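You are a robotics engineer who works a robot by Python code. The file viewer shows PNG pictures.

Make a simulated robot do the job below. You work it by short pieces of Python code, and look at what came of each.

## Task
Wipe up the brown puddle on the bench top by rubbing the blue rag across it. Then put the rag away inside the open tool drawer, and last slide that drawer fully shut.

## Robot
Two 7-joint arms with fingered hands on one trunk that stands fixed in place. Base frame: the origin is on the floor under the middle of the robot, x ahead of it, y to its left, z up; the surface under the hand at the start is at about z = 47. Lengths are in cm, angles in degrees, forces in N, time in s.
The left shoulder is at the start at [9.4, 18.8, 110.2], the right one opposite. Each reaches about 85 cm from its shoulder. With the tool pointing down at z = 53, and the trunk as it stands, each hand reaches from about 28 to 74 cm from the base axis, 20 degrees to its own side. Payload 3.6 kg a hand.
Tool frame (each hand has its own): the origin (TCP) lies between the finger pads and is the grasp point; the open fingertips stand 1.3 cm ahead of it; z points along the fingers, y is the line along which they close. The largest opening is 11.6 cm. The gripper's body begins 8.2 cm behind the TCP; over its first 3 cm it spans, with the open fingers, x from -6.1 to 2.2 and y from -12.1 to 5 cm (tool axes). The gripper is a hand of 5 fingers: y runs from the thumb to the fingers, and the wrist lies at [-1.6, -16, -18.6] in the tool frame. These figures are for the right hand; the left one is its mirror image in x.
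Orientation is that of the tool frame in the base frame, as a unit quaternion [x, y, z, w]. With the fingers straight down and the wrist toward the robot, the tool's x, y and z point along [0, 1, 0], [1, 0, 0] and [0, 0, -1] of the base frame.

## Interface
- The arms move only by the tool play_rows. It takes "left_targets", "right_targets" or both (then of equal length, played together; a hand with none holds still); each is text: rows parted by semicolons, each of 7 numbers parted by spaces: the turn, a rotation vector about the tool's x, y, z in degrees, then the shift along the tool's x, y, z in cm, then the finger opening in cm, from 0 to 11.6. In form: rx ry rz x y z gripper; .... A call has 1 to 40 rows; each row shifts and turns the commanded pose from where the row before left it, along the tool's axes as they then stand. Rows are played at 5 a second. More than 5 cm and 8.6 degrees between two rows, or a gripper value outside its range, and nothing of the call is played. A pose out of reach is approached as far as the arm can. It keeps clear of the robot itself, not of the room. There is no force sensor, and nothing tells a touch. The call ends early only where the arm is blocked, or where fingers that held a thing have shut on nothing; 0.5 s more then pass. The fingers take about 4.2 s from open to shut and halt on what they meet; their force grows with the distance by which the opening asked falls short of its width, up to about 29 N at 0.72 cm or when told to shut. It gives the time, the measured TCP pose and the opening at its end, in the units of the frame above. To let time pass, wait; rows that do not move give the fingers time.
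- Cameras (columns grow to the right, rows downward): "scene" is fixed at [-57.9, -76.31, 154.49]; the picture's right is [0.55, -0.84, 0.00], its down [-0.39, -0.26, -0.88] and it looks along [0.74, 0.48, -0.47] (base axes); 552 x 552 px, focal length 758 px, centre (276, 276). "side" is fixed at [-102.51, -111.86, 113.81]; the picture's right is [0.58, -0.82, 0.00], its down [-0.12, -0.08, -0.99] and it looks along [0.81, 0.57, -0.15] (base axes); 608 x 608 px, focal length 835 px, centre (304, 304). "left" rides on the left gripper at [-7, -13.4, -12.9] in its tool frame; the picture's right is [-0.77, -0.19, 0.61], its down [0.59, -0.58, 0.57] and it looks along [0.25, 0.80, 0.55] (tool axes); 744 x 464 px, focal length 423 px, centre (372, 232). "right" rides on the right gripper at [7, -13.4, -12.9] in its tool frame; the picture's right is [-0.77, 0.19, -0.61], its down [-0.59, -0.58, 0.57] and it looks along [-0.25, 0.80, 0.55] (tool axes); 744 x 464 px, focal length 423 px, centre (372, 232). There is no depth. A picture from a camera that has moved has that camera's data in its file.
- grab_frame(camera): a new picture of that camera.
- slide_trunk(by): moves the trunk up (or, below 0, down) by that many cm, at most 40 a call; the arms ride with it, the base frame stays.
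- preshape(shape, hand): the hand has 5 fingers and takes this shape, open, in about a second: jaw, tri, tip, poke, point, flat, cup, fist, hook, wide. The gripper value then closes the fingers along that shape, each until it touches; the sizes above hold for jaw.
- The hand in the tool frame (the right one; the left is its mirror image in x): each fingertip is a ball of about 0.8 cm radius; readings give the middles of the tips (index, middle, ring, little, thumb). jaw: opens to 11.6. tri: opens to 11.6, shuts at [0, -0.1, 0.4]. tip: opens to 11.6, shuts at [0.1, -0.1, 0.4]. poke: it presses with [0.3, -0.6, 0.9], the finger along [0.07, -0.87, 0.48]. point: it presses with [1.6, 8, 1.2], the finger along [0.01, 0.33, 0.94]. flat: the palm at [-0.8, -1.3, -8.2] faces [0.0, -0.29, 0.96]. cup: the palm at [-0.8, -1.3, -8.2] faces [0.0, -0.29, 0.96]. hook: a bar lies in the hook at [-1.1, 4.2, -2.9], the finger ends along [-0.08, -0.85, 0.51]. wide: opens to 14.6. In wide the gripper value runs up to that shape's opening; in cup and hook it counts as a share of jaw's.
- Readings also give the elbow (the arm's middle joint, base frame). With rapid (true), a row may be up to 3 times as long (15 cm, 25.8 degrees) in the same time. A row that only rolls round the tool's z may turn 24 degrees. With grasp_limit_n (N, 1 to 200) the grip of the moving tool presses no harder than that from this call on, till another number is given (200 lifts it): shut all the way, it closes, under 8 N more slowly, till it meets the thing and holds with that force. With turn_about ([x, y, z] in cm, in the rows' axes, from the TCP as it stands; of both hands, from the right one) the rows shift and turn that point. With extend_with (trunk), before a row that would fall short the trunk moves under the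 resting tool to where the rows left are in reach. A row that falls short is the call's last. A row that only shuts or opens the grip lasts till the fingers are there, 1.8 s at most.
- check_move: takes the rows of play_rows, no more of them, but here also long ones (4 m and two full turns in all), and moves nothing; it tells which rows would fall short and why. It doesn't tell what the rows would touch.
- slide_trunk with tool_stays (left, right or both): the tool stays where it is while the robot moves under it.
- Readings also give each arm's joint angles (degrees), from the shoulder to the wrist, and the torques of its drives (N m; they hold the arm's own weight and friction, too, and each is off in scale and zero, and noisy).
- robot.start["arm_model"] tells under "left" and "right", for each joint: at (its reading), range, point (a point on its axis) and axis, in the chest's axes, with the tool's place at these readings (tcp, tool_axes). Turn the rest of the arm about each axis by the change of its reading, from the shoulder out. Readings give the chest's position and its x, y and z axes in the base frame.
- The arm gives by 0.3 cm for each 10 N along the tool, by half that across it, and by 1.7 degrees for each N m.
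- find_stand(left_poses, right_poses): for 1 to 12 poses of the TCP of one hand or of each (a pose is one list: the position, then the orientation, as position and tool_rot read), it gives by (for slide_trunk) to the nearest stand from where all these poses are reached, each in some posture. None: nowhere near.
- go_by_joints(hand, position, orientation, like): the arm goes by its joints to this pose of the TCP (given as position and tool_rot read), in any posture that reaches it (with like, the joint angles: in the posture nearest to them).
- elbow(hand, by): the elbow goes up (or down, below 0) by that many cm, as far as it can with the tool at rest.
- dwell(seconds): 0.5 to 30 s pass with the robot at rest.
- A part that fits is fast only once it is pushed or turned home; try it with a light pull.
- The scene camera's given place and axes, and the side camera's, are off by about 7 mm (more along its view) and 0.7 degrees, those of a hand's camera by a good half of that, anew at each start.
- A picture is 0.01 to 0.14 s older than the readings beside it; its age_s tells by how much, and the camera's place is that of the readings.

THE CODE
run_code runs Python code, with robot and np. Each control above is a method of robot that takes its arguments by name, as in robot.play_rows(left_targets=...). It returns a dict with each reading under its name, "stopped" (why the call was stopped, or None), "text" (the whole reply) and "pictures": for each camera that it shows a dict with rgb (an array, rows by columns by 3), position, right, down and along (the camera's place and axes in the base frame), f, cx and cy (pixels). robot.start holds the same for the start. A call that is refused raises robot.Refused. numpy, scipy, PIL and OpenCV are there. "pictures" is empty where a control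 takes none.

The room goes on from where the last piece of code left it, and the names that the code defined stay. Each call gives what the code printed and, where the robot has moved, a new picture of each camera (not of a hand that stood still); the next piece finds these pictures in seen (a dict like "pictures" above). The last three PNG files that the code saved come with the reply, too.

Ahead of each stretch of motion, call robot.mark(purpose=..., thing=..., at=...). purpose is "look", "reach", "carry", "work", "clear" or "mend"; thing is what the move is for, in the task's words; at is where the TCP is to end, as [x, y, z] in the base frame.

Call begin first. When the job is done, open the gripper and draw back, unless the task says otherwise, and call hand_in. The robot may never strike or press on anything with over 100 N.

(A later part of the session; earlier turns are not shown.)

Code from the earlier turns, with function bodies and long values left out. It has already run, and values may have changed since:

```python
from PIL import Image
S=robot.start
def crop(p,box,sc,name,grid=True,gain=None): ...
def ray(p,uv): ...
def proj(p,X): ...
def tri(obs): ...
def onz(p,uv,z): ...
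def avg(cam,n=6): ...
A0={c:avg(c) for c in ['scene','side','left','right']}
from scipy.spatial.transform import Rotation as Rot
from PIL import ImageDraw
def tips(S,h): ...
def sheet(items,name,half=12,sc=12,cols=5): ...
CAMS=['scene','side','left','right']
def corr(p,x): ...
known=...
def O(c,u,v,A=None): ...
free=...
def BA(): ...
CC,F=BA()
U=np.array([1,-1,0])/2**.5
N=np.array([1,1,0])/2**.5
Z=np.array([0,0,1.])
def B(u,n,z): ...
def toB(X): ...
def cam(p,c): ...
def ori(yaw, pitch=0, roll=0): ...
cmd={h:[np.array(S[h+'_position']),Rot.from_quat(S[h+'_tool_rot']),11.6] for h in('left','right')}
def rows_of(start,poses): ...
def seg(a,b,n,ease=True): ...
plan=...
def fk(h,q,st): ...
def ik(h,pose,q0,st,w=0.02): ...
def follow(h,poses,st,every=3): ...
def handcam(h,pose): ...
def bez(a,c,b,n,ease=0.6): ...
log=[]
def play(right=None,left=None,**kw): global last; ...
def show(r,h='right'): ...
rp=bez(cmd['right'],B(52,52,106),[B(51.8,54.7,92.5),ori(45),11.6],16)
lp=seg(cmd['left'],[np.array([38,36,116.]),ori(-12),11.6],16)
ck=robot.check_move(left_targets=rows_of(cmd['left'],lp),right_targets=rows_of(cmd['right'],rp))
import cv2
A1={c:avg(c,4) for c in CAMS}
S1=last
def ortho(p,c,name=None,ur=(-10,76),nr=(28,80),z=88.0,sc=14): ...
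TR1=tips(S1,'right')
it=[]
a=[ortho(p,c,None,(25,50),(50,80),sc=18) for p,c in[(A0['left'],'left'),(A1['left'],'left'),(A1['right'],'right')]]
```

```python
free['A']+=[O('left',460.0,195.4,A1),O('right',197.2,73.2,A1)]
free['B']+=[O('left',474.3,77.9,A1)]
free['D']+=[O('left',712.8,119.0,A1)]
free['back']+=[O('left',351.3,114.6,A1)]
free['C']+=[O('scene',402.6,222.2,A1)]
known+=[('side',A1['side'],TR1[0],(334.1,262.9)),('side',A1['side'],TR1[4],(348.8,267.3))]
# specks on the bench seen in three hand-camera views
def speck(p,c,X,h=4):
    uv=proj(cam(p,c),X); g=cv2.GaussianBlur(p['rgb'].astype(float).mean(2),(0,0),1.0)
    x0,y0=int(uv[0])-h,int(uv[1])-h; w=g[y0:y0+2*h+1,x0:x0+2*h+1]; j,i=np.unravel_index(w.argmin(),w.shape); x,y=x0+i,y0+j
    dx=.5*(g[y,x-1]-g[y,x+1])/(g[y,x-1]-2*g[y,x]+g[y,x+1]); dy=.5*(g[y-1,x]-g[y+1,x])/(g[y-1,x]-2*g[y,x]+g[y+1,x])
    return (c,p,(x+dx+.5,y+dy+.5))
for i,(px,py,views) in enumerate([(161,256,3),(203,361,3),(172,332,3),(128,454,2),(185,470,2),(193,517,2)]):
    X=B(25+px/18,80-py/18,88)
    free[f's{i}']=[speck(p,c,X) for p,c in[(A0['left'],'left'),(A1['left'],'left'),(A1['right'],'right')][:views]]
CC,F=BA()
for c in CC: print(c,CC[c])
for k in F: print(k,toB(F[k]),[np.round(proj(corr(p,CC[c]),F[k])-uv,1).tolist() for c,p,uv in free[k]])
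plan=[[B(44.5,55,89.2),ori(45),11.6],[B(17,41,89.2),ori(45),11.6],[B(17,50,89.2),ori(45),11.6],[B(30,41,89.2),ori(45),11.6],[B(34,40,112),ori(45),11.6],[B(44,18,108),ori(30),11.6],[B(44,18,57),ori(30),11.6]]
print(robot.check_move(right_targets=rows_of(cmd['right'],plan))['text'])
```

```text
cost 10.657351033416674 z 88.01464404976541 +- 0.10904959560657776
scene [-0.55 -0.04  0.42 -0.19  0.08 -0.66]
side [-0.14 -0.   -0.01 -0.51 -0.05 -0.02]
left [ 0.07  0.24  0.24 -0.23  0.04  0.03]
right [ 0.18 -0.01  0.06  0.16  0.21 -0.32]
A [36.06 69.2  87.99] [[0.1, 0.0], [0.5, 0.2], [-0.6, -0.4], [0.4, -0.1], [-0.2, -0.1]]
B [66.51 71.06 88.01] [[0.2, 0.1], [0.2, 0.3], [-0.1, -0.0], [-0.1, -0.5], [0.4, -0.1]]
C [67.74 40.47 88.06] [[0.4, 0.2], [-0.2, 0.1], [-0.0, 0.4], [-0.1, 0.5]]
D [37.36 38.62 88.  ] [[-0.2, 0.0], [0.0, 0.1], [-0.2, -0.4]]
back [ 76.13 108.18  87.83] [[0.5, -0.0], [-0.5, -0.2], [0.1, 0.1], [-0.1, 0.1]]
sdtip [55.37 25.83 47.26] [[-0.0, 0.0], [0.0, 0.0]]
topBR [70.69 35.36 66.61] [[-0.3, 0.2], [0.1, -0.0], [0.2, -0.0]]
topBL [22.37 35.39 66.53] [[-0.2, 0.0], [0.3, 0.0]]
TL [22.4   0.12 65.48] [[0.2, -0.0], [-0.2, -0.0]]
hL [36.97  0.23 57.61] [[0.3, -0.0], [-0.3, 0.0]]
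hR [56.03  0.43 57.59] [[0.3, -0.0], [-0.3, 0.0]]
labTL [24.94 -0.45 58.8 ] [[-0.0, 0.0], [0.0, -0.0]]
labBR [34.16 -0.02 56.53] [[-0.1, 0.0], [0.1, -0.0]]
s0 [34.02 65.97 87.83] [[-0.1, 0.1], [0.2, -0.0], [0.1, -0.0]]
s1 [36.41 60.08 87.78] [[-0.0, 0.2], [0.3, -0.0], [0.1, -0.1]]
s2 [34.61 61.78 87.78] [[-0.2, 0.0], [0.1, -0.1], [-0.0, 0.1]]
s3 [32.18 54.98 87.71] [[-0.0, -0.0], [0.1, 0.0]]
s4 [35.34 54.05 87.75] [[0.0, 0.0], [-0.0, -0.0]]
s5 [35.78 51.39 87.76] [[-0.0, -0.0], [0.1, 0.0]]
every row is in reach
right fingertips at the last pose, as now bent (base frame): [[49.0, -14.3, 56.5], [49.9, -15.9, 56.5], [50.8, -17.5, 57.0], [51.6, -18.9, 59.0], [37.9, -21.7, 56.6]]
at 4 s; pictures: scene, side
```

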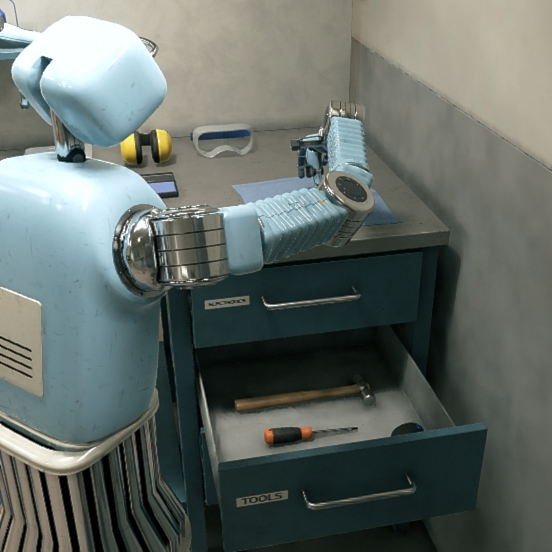

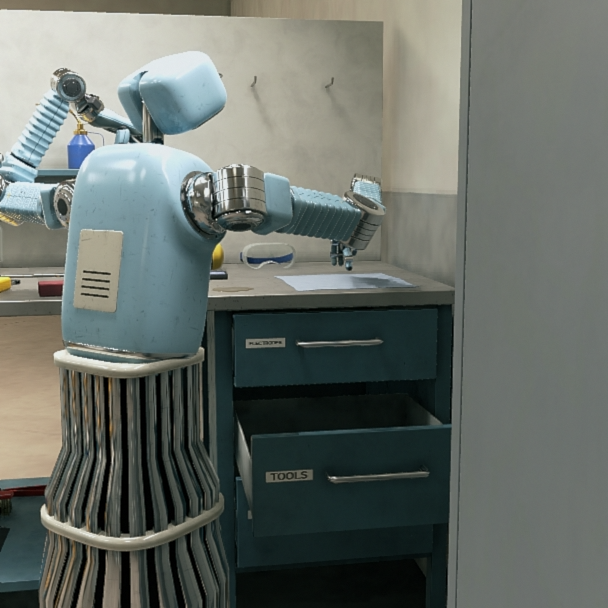

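```python
robot.mark(purpose='reach',thing='blue rag',at=B(44.5,55,89.0).tolist())
r=play(bez(cmd['right'],B(44.5,55,92.3),[B(44.5,55,89.0),ori(45),11.6],7,ease=0.9))
```

```text
t 6.1 stopped None B [44.2  54.92 89.25] err [-0.3  -0.08  0.25] rot [-0.32  0.13 -0.18] gap 11.58
  q [77.9, 28.5, -44.9, 69.5, 62.6, -56.0, 2.9] tau [12.85, 6.24, 5.36, 2.55, 0.03, 0.68, -0.03] elbowB [ 44.62  10.28 101.99] chest [5.2, -0.05, 109.43]
  tips [[0.91, 6.6, 0.45], [-0.96, 6.58, 0.42], [-2.74, 6.65, 0.0], [-4.39, 6.6, -1.98], [-0.01, -6.71, 0.4]] tipz [88.84 88.86 89.28 91.26 88.81]
{"right joints allow a turn about the tool's z of": [80.0, -30.0]}
at 6 s; pictures: scene, right, side
```

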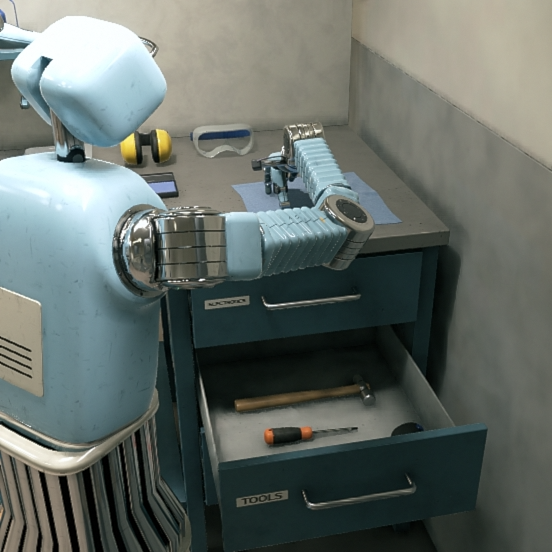

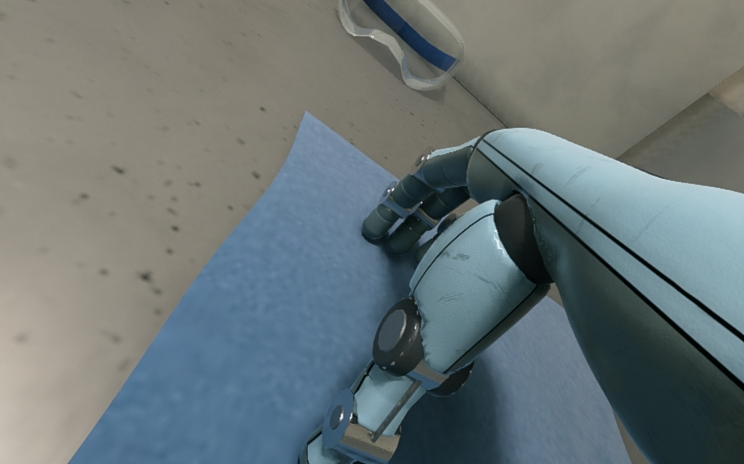

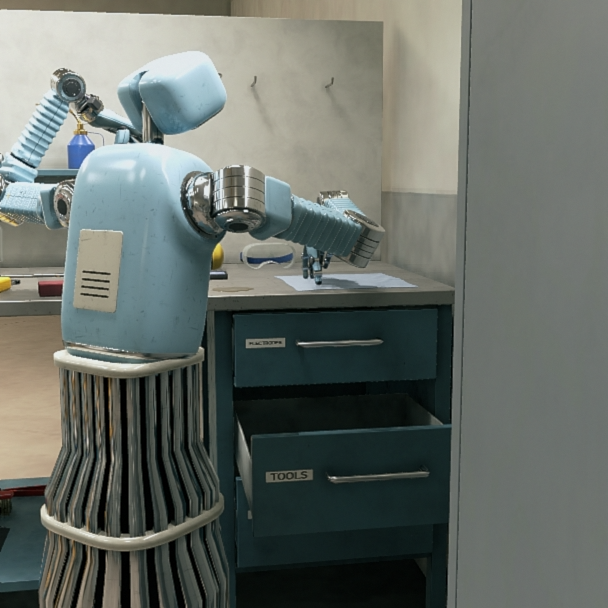

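```python
robot.mark(purpose='reach',thing='blue rag',at=B(44.5,55,89.0).tolist())
c=cmd['right']; r=play([[c[0],c[1],7.0]])
def lookL(name='l.png',o='o.png'):
    p=avg('left',2); Image.fromarray(p['rgb']).resize((1488,928),Image.BICUBIC).save(name); ortho(p,'left',o,z=87.8); return p
pl=lookL()
```

```text
t 7.8 stopped None B [44.29 55.03 89.34] err [-0.21  0.03  0.34] rot [-0.06  0.15  0.03] gap 3.68
  q [78.3, 28.3, -44.8, 69.0, 63.0, -56.4, 2.6] tau [12.19, 5.51, 3.95, 1.42, -0.05, 0.46, -0.13] elbowB [ 44.55  10.78 102.26] chest [5.19, -0.04, 109.42]
  tips [[0.82, 3.11, 0.55], [-0.97, 3.52, 0.42], [-2.66, 3.38, -0.06], [-4.26, 3.62, -1.71], [0.02, -3.16, 0.7]] tipz [88.8  88.92 89.4  91.04 88.64]
{"right joints allow a turn about the tool's z of": [80.0, -30.0]}
at 8 s; pictures: scene, right, side, l.png, o.png
```

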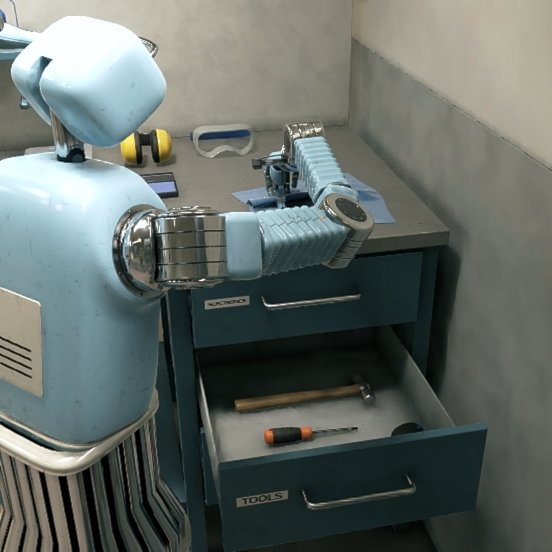

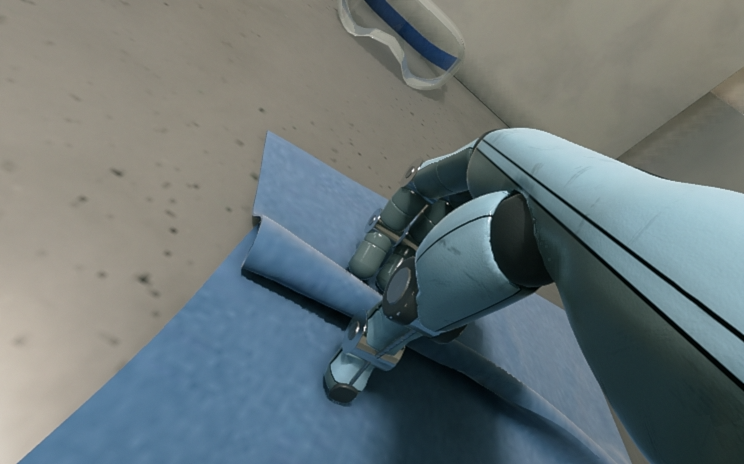

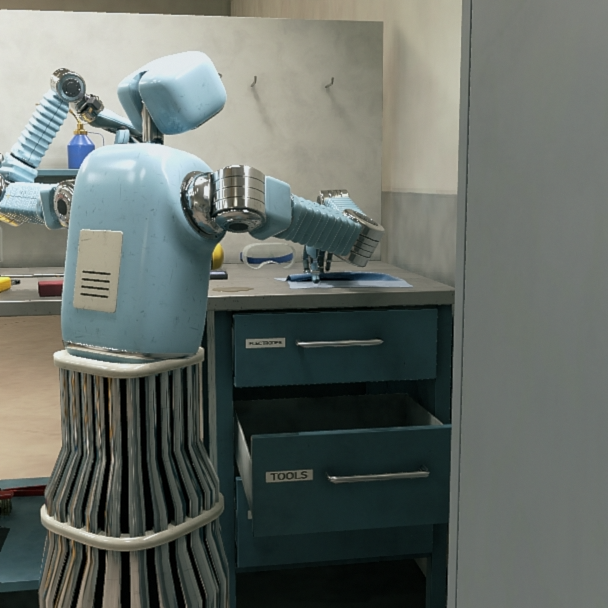

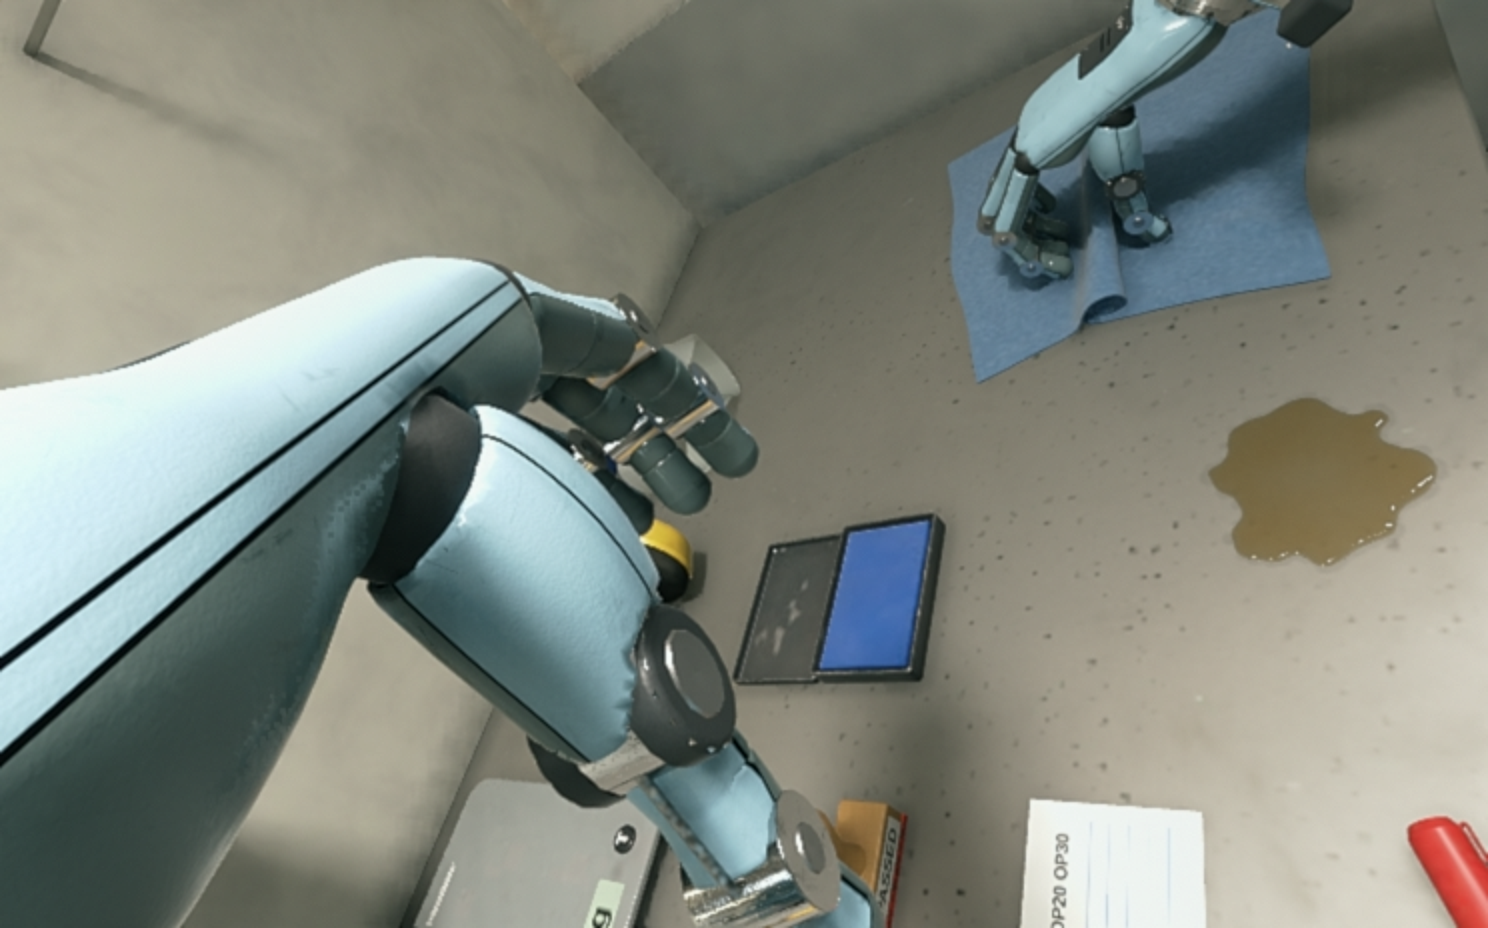

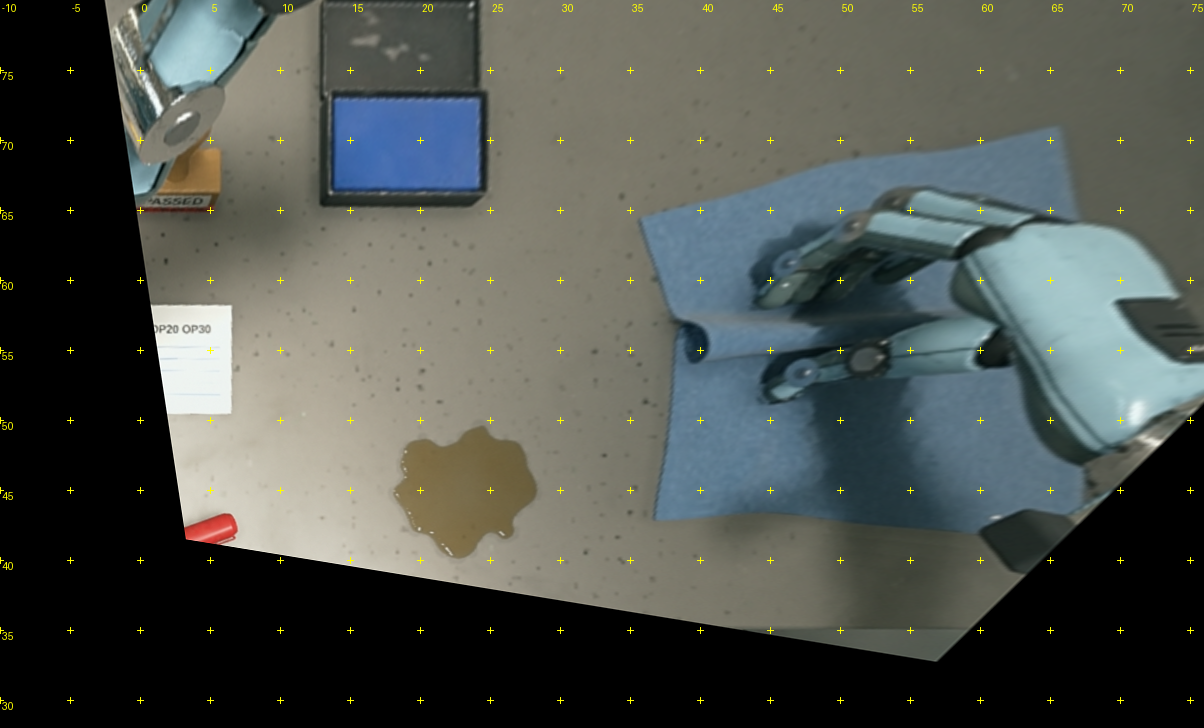

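```python
c=cmd['right']; r=play([[c[0],c[1],0.0]])
def lookL(box=(420,0,744,330)):
    p=avg('left',2); crop(p,box,3,'l.png'); ortho(p,'left','o.png',z=87.8,ur=(0,72),nr=(30,72)); return p
pl=lookL()
```

```text
t 8.8 stopped None B [44.42 54.96 89.15] err [-0.08 -0.04  0.15] rot [-0.06  0.15  0.03] gap 0.53
  q [78.1, 28.3, -44.9, 69.0, 62.9, -56.2, 2.6] tau [13.25, 5.75, 5.51, 2.26, 0.08, 0.58, -0.09] elbowB [ 44.46  10.64 102.07] chest [5.22, -0.04, 109.42]
  tips [[0.81, 0.91, 0.28], [-0.95, 1.05, 0.3], [-2.73, 1.0, -0.04], [-4.37, 1.14, -1.72], [0.1, -0.55, 0.27]] tipz [88.87 88.85 89.18 90.86 88.88]
{"right joints allow a turn about the tool's z of": [80.0, -30.0]}
at 9 s; pictures: scene, right, side, l.png, o.png
```

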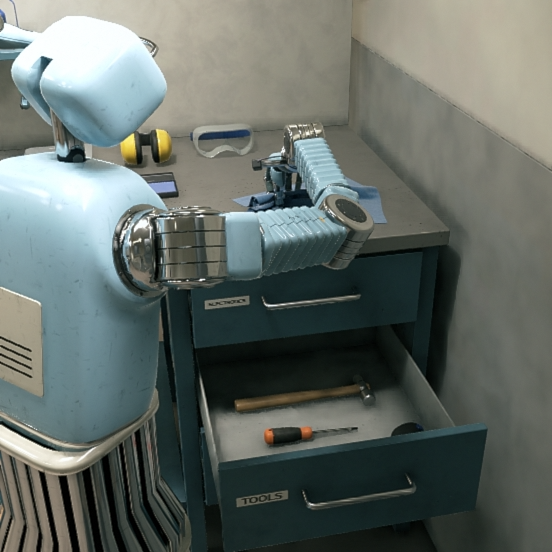

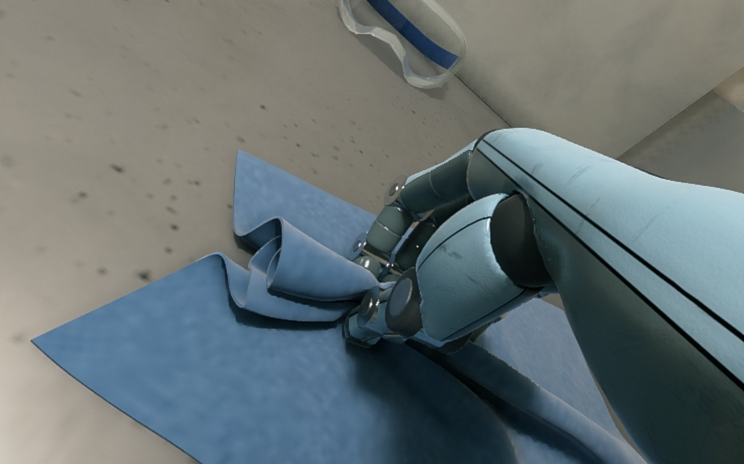

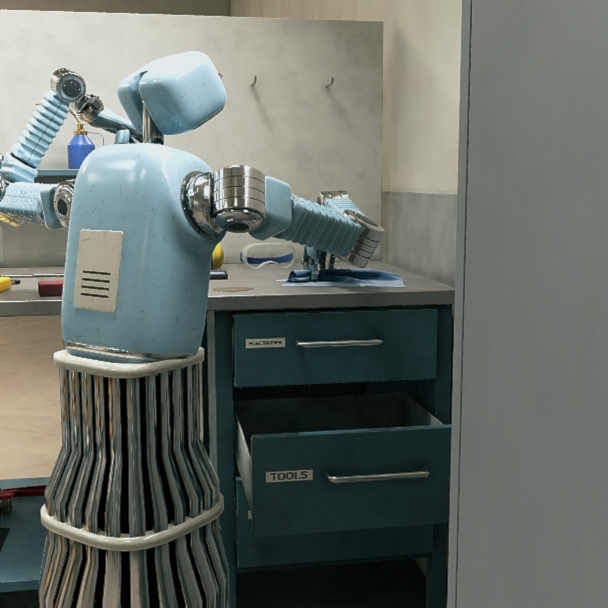

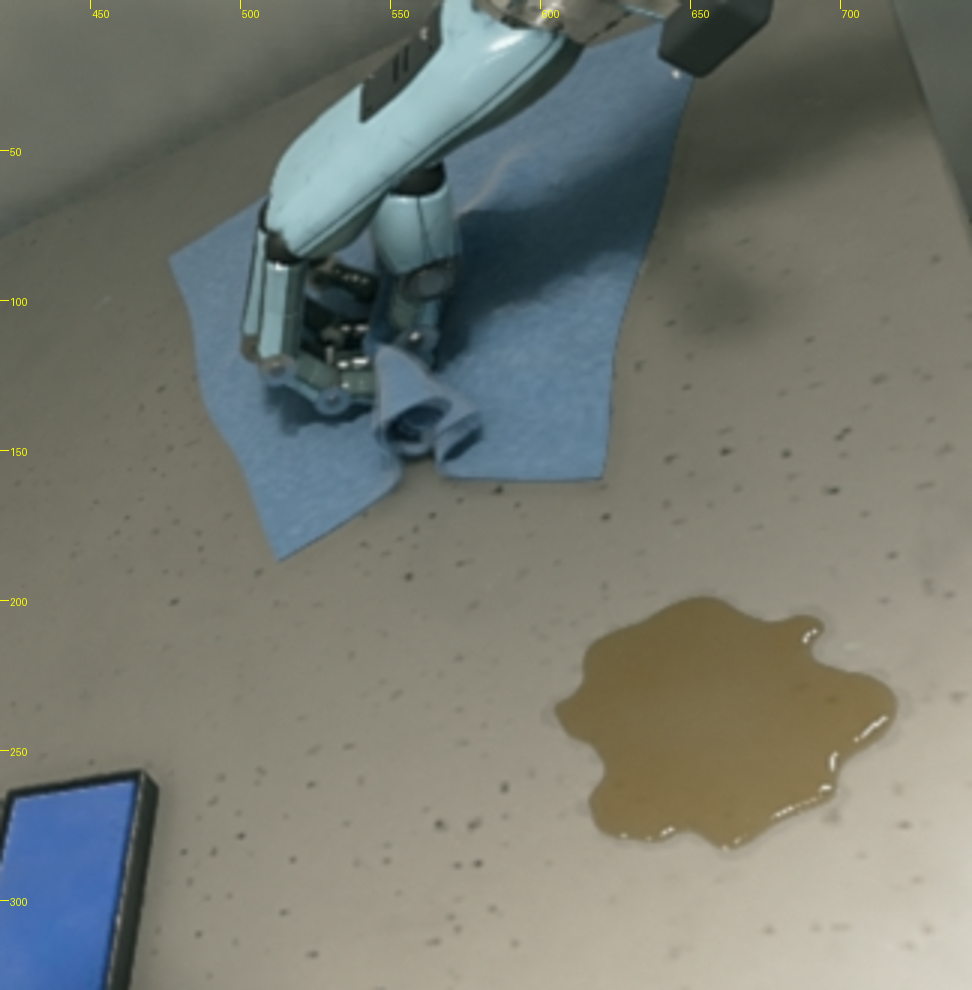

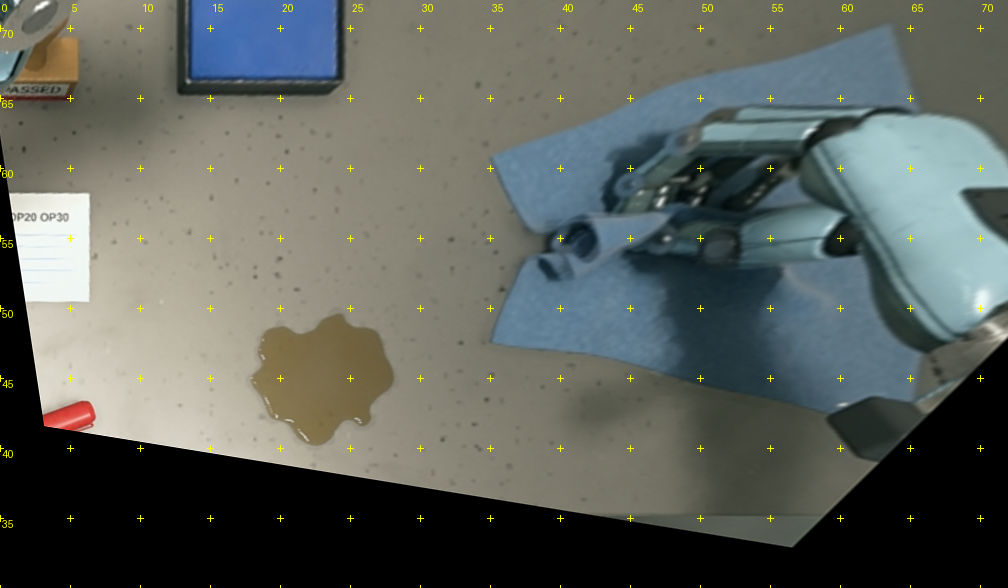

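```python
from scipy.interpolate import PchipInterpolator
def path(pts,step,r=None,g=0.0):
    Pp=np.array([cmd['right'][0]]+list(pts)); s=np.r_[0,np.cumsum(np.linalg.norm(np.diff(Pp,axis=0),axis=1))]
    f=PchipInterpolator(s,Pp); n=int(np.ceil(s[-1]/step))+1
    w=np.ones(n); w[0]=w[-1]=.5; t=np.cumsum(w)/w.sum()
    r0=cmd['right'][1]; rv=(r0.inv()*(r if r is not None else r0)).as_rotvec()
    return [[f(x*s[-1]),r0*Rot.from_rotvec(rv*x),g] for x in t]
zw=88.85
wp=path([B(39,51,88.95),B(31,48,zw),B(21,48,zw),B(18.6,47.5,zw),B(18.6,45.5,zw),B(21,45,zw),B(37,45,zw)],1.8)
print(len(wp),robot.check_move(right_targets=rows_of(cmd['right'],wp))['text'])
robot.mark(purpose='work',thing='brown puddle',at=wp[-1][0].tolist())
r=play(wp); pl=lookL((440,60,744,440))
```

```text
28 every row is in reach
right fingertips at the last pose, as now bent (base frame): [[57.8, 6.7, 88.5], [59.1, 5.6, 88.4], [60.1, 4.0, 88.8], [61.5, 3.0, 90.5], [57.4, 5.1, 88.6]]
t 15.6 stopped None B [36.85 45.19 89.1 ] err [-0.15  0.19  0.25] rot [-0.23  0.34 -0.08] gap 1.1
  q [67.5, 40.3, -45.0, 106.6, 52.7, -65.0, 26.0] tau [8.83, 8.51, 4.54, 0.42, -1.13, -0.24, -0.22] elbowB [47.67  2.98 99.09] chest [5.09, 0.08, 109.36]
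  tips [[0.78, 0.62, 0.28], [-0.88, 0.78, 0.48], [-2.73, 0.26, -0.02], [-4.39, 0.56, -1.63], [-0.01, -0.86, 0.14]] tipz [88.83 88.62 89.1  90.71 88.96]
{"right joints allow a turn about the tool's z of": [120.0, -70.0]}
at 16 s; pictures: scene, right, side, l.png, o.png
```

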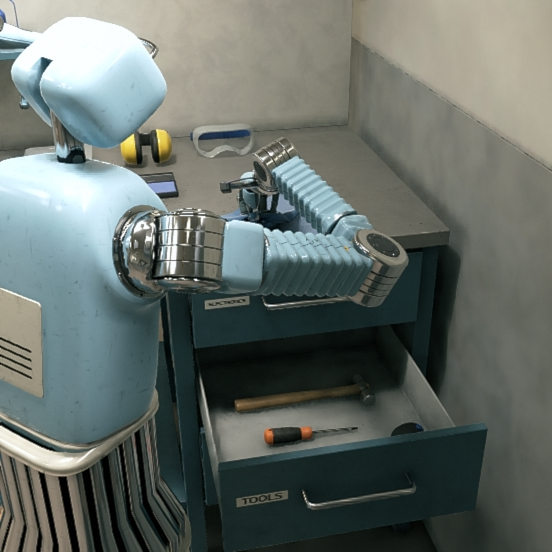

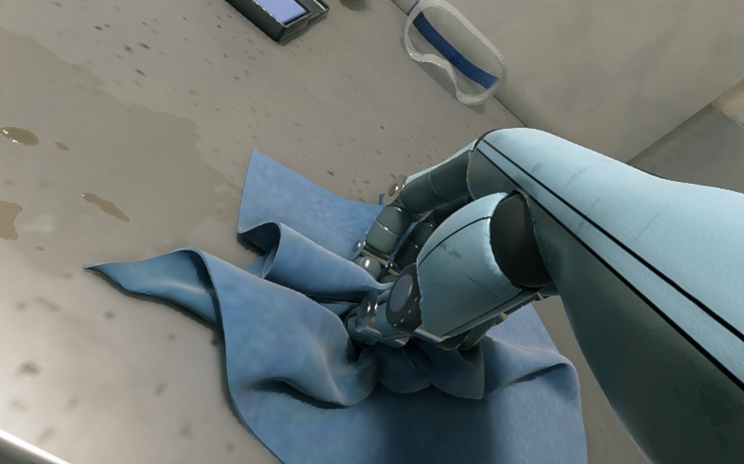

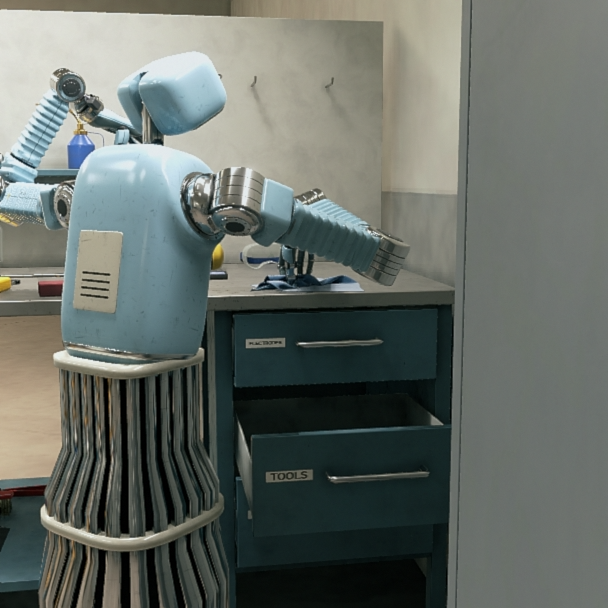

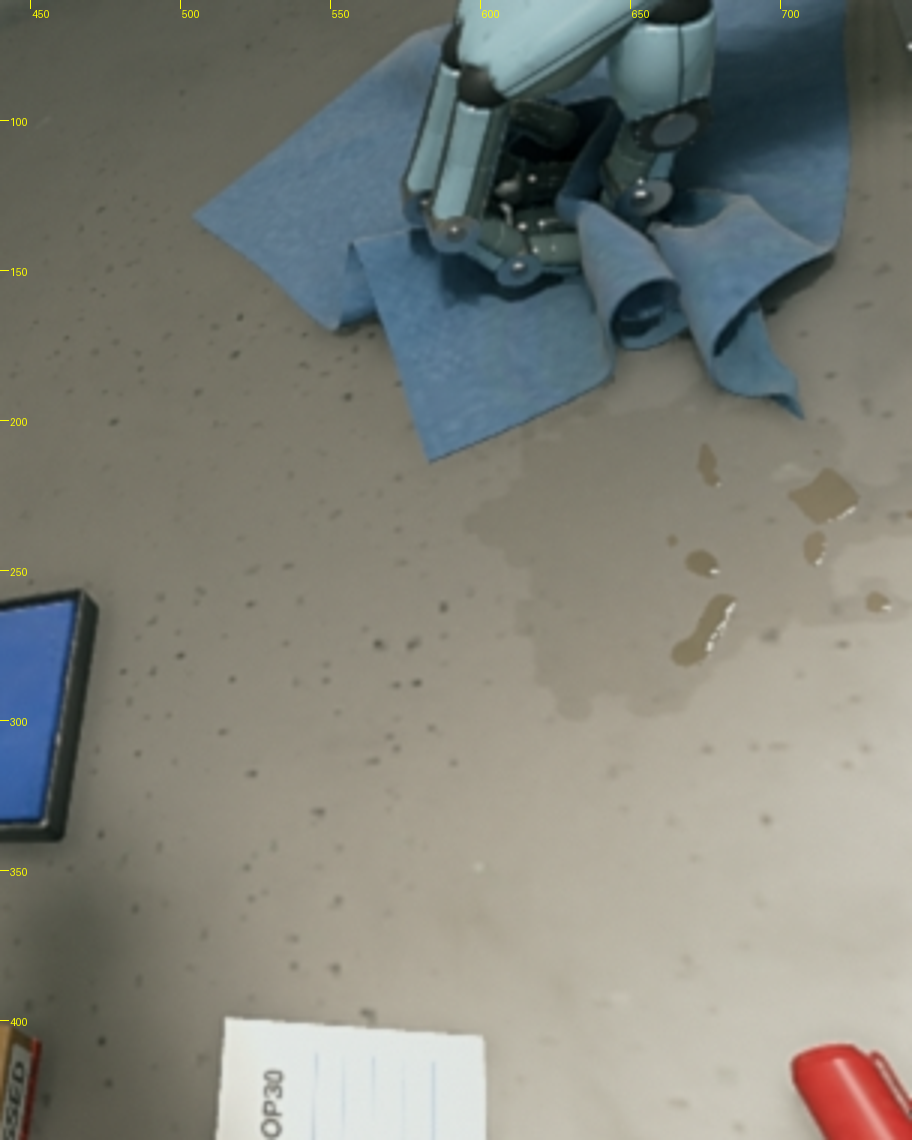

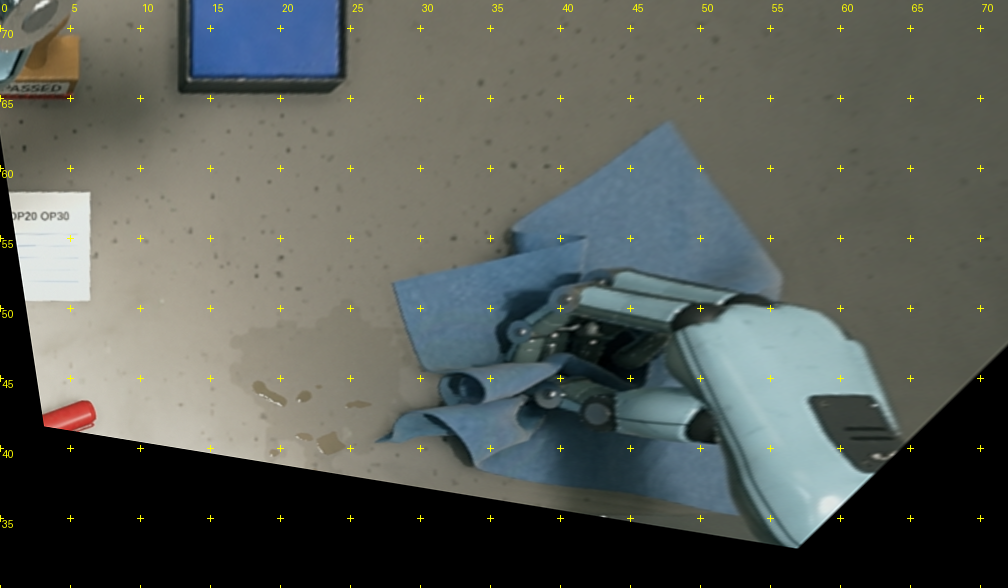

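```python
def lookP(ur=(8,42),nr=(32,56)):
    a={c:avg(c,4) for c in('left','right','side')}
    ims=[]
    for c in('left','right'):
        ortho(a[c],c,'tmp.png',ur=ur,nr=nr,z=87.8,sc=22); ims.append(np.asarray(Image.open('tmp.png')))
    import os; os.remove('tmp.png')
    Image.fromarray(np.hstack(ims)).save('o.png'); crop(a['side'],(200,270,310,305),10,'s.png',gain=(5,99)); return a
a2=lookP()
```

```text
at 16 s; pictures: o.png, s.png
```

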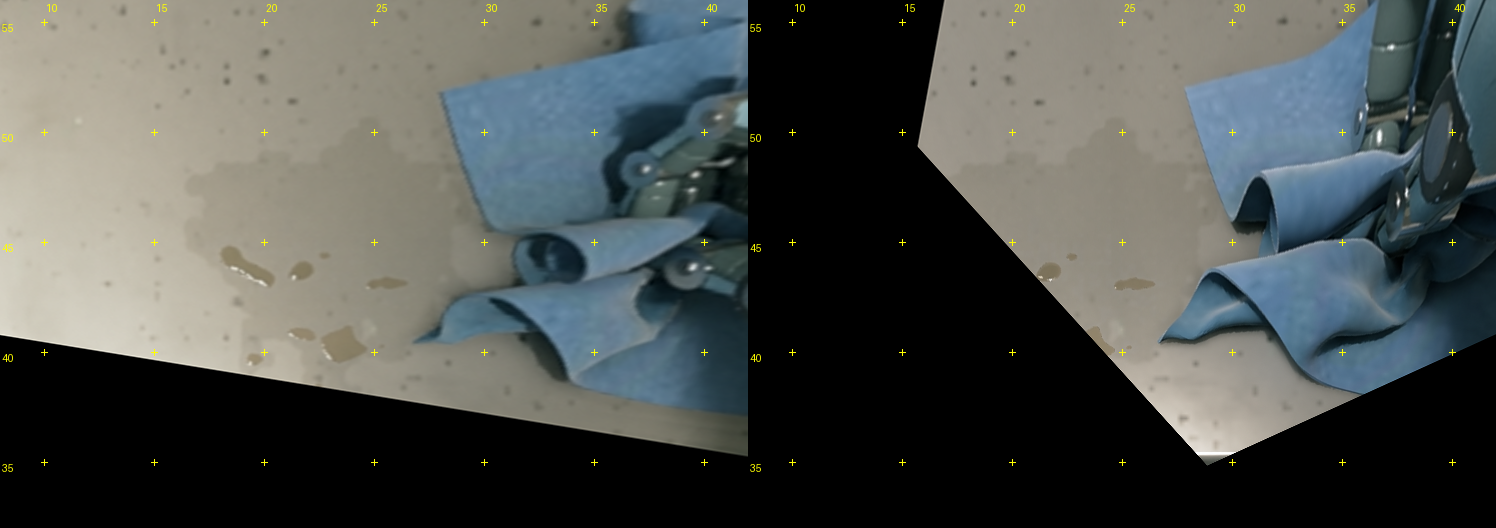

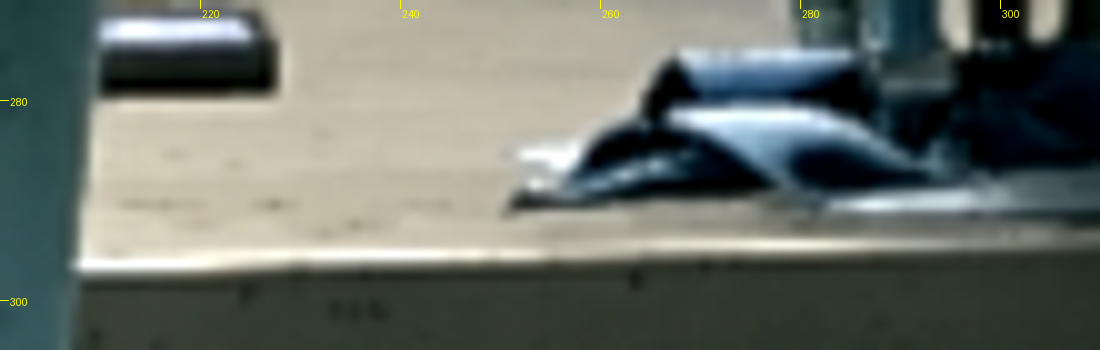

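```python
wp=path([B(36.5,41,zw),B(33,38.6,zw),B(21,38.4,zw),B(18,39,zw),B(18,41.2,zw),B(21,42,zw),B(37,42.5,zw)],1.7)
print(len(wp),robot.check_move(right_targets=rows_of(cmd['right'],wp))['text'])
robot.mark(purpose='work',thing='brown puddle',at=wp[-1][0].tolist())
r=play(wp); a3=lookP(); crop(a3['left'],(440,30,744,440),3,'l.png')
```

```text
28 every row is in reach
right fingertips at the last pose, as now bent (base frame): [[56.0, 4.9, 88.5], [57.3, 3.8, 88.4], [58.3, 2.2, 88.8], [59.7, 1.2, 90.5], [55.6, 3.3, 88.6]]
t 21.6 stopped None B [36.69 42.49 89.2 ] err [-0.31 -0.01  0.35] rot [-0.08  0.41 -0.08] gap 1.09
  q [65.1, 44.1, -44.1, 112.6, 52.9, -65.8, 27.9] tau [9.75, 7.66, 6.12, 0.85, -0.85, 0.28, -0.15] elbowB [48.37  0.6  98.94] chest [5.14, 0.08, 109.33]
  tips [[0.78, 0.62, 0.28], [-0.88, 0.78, 0.48], [-2.73, 0.26, -0.02], [-4.39, 0.56, -1.63], [-0.01, -0.86, 0.14]] tipz [88.93 88.71 89.2  90.8  89.06]
{"right joints allow a turn about the tool's z of": [130.0, -80.0]}
at 22 s; pictures: scene, right, side, o.png, s.png, l.png
```

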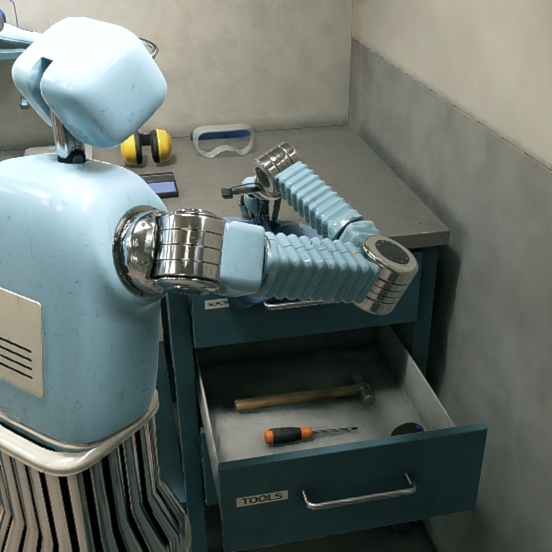

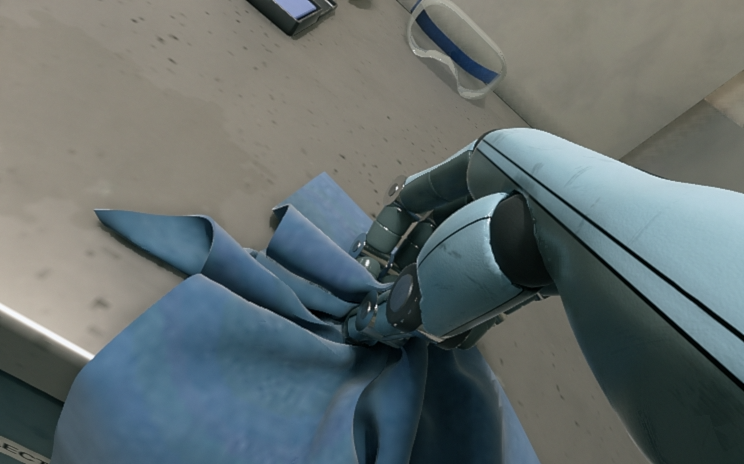

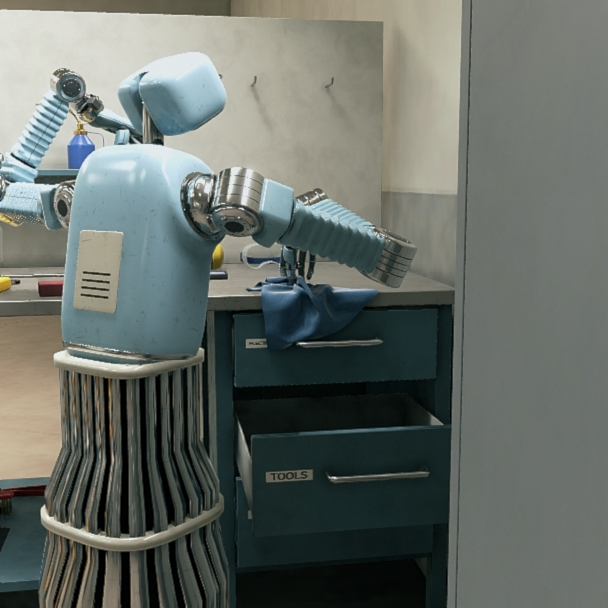

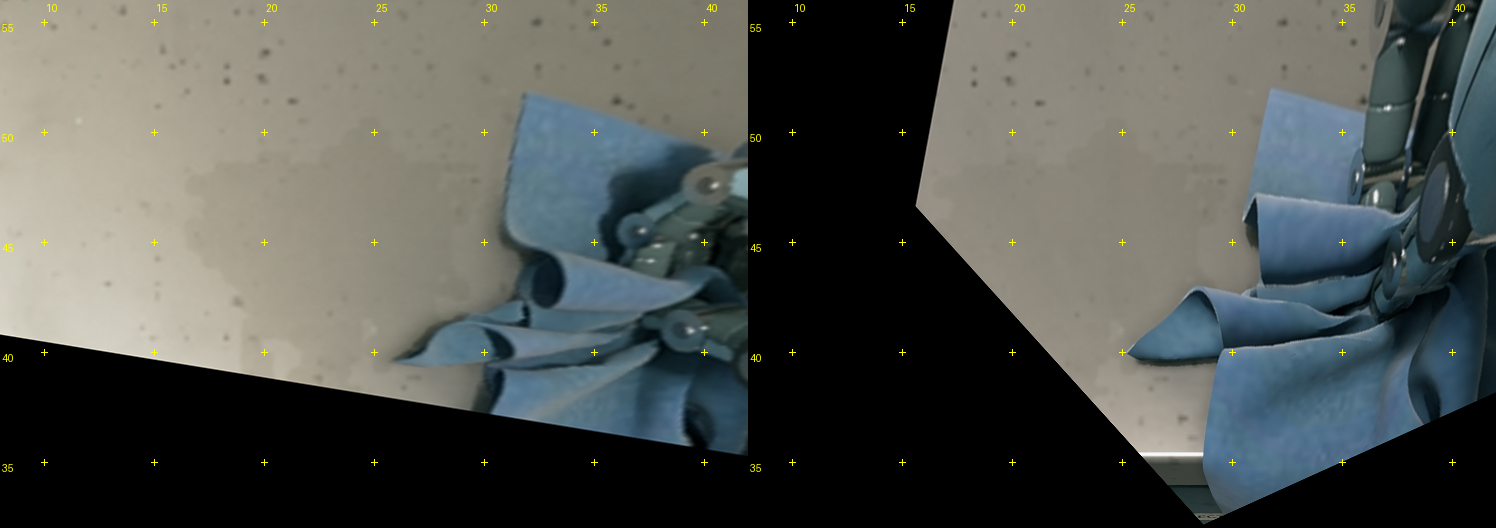

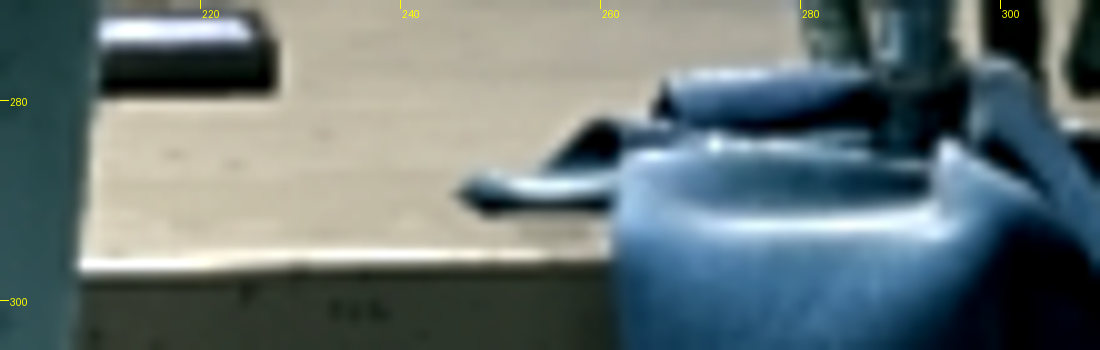

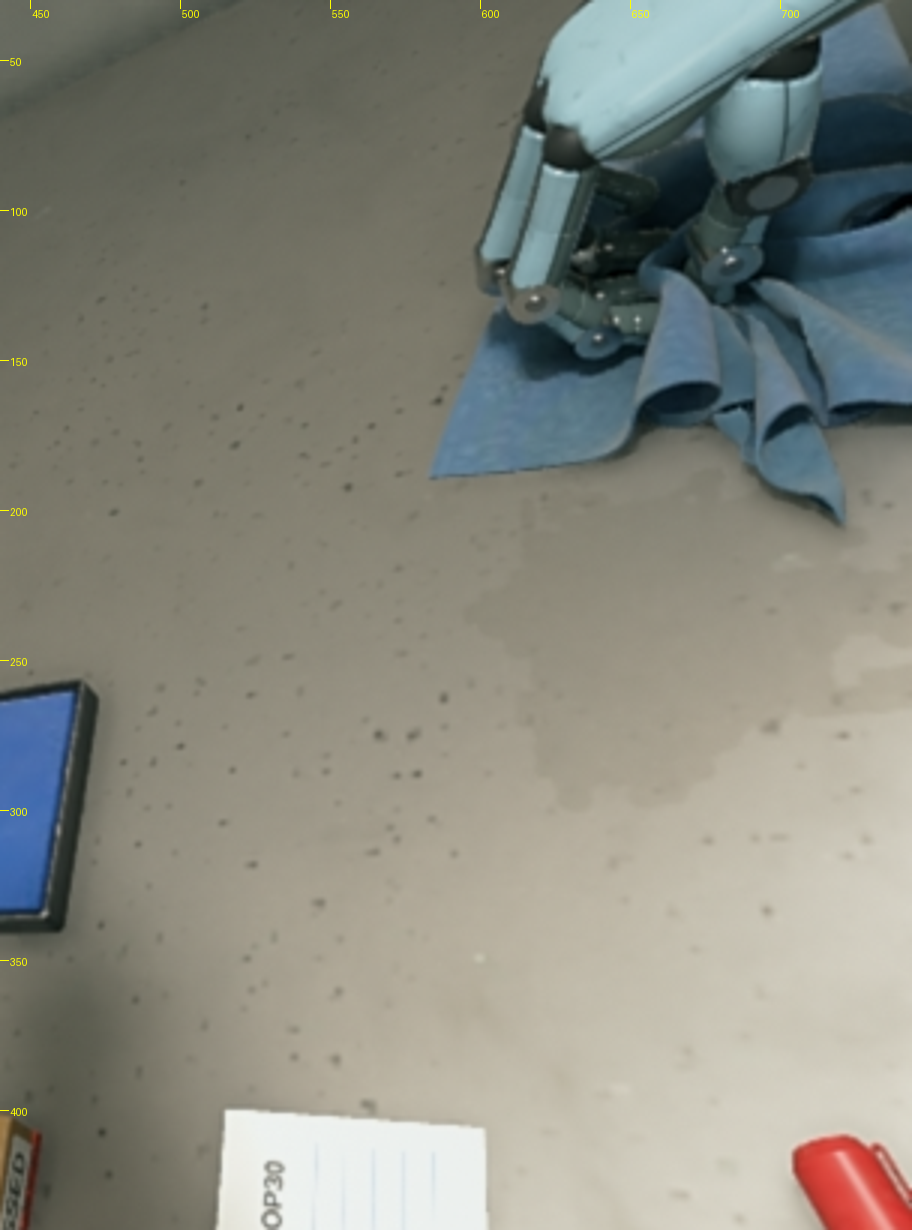

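```python
ur,nr=(10,36),(36,54)
ims=[cv2.GaussianBlur(ortho(a['left'],'left',None,ur,nr,87.8,20).astype(float),(0,0),2) for a in(A1,a2,a3)]
def val(im,u,n,h=.3): return im[int((nr[1]-n-h)*20):int((nr[1]-n+h)*20),int((u-ur[0]-h)*20):int((u-ur[0]+h)*20)].mean((0,1))
outs=[]
for im in ims[1:]:
    g=val(im,14,46,2)/val(ims[0],14,46,2); ra=im/np.maximum(ims[0],1)/g
    print([ (u,n,val(ra,u,n).round(3).tolist()) for u,n in[(17.2,47.5),(17.3,45.3),(24.5,50.0),(27.7,48),(28,43),(19.5,40.3),(24.3,39.6),(22,52),(29.5,45)]])
    # smooth background from the dry bench
    yy,xx=np.mgrid[:im.shape[0],:im.shape[1]]; u=ur[0]+xx/20; n=nr[1]-yy/20
    m=(np.hypot(u-23,n-45)>6.5)&(cv2.erode((ims[0].sum(2)>200).astype(np.uint8),np.ones((15,15)))>0)
    Fm=np.stack([((u-23)/10)**i*((n-45)/10)**j for i in range(4) for j in range(4-i)],-1)
    bg=Fm@np.linalg.lstsq(Fm[m],ims[0][m],rcond=None)[0]
    outs.append(np.clip((im/bg/g-0.75)/0.35*255,0,255).astype(np.uint8))
Image.fromarray(np.hstack(outs)).resize((1560,540)).save('a.png')
crop(a3['side'],(230,230,420,370),6,'b.png',gain=(0,97))
```

```text
[(17.2, 47.5, [0.936, 0.935, 0.921]), (17.3, 45.3, [0.939, 0.936, 0.922]), (24.5, 50.0, [0.958, 0.96, 0.945]), (27.7, 48, [0.934, 0.934, 0.924]), (28, 43, [0.876, 0.888, 0.89]), (19.5, 40.3, [0.929, 0.925, 0.92]), (24.3, 39.6, [0.904, 0.903, 0.884]), (22, 52, [1.003, 1.004, 1.004]), (29.5, 45, [0.931, 0.943, 0.956])]
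[(17.2, 47.5, [0.954, 0.955, 0.942]), (17.3, 45.3, [0.958, 0.953, 0.942]), (24.5, 50.0, [0.981, 0.983, 0.974]), (27.7, 48, [0.964, 0.962, 0.958]), (28, 43, [0.918, 0.925, 0.924]), (19.5, 40.3, [0.941, 0.934, 0.92]), (24.3, 39.6, [0.945, 0.948, 0.949]), (22, 52, [1.004, 1.005, 1.006]), (29.5, 45, [0.957, 0.963, 0.973])]
at 22 s; pictures: a.png, b.png
```

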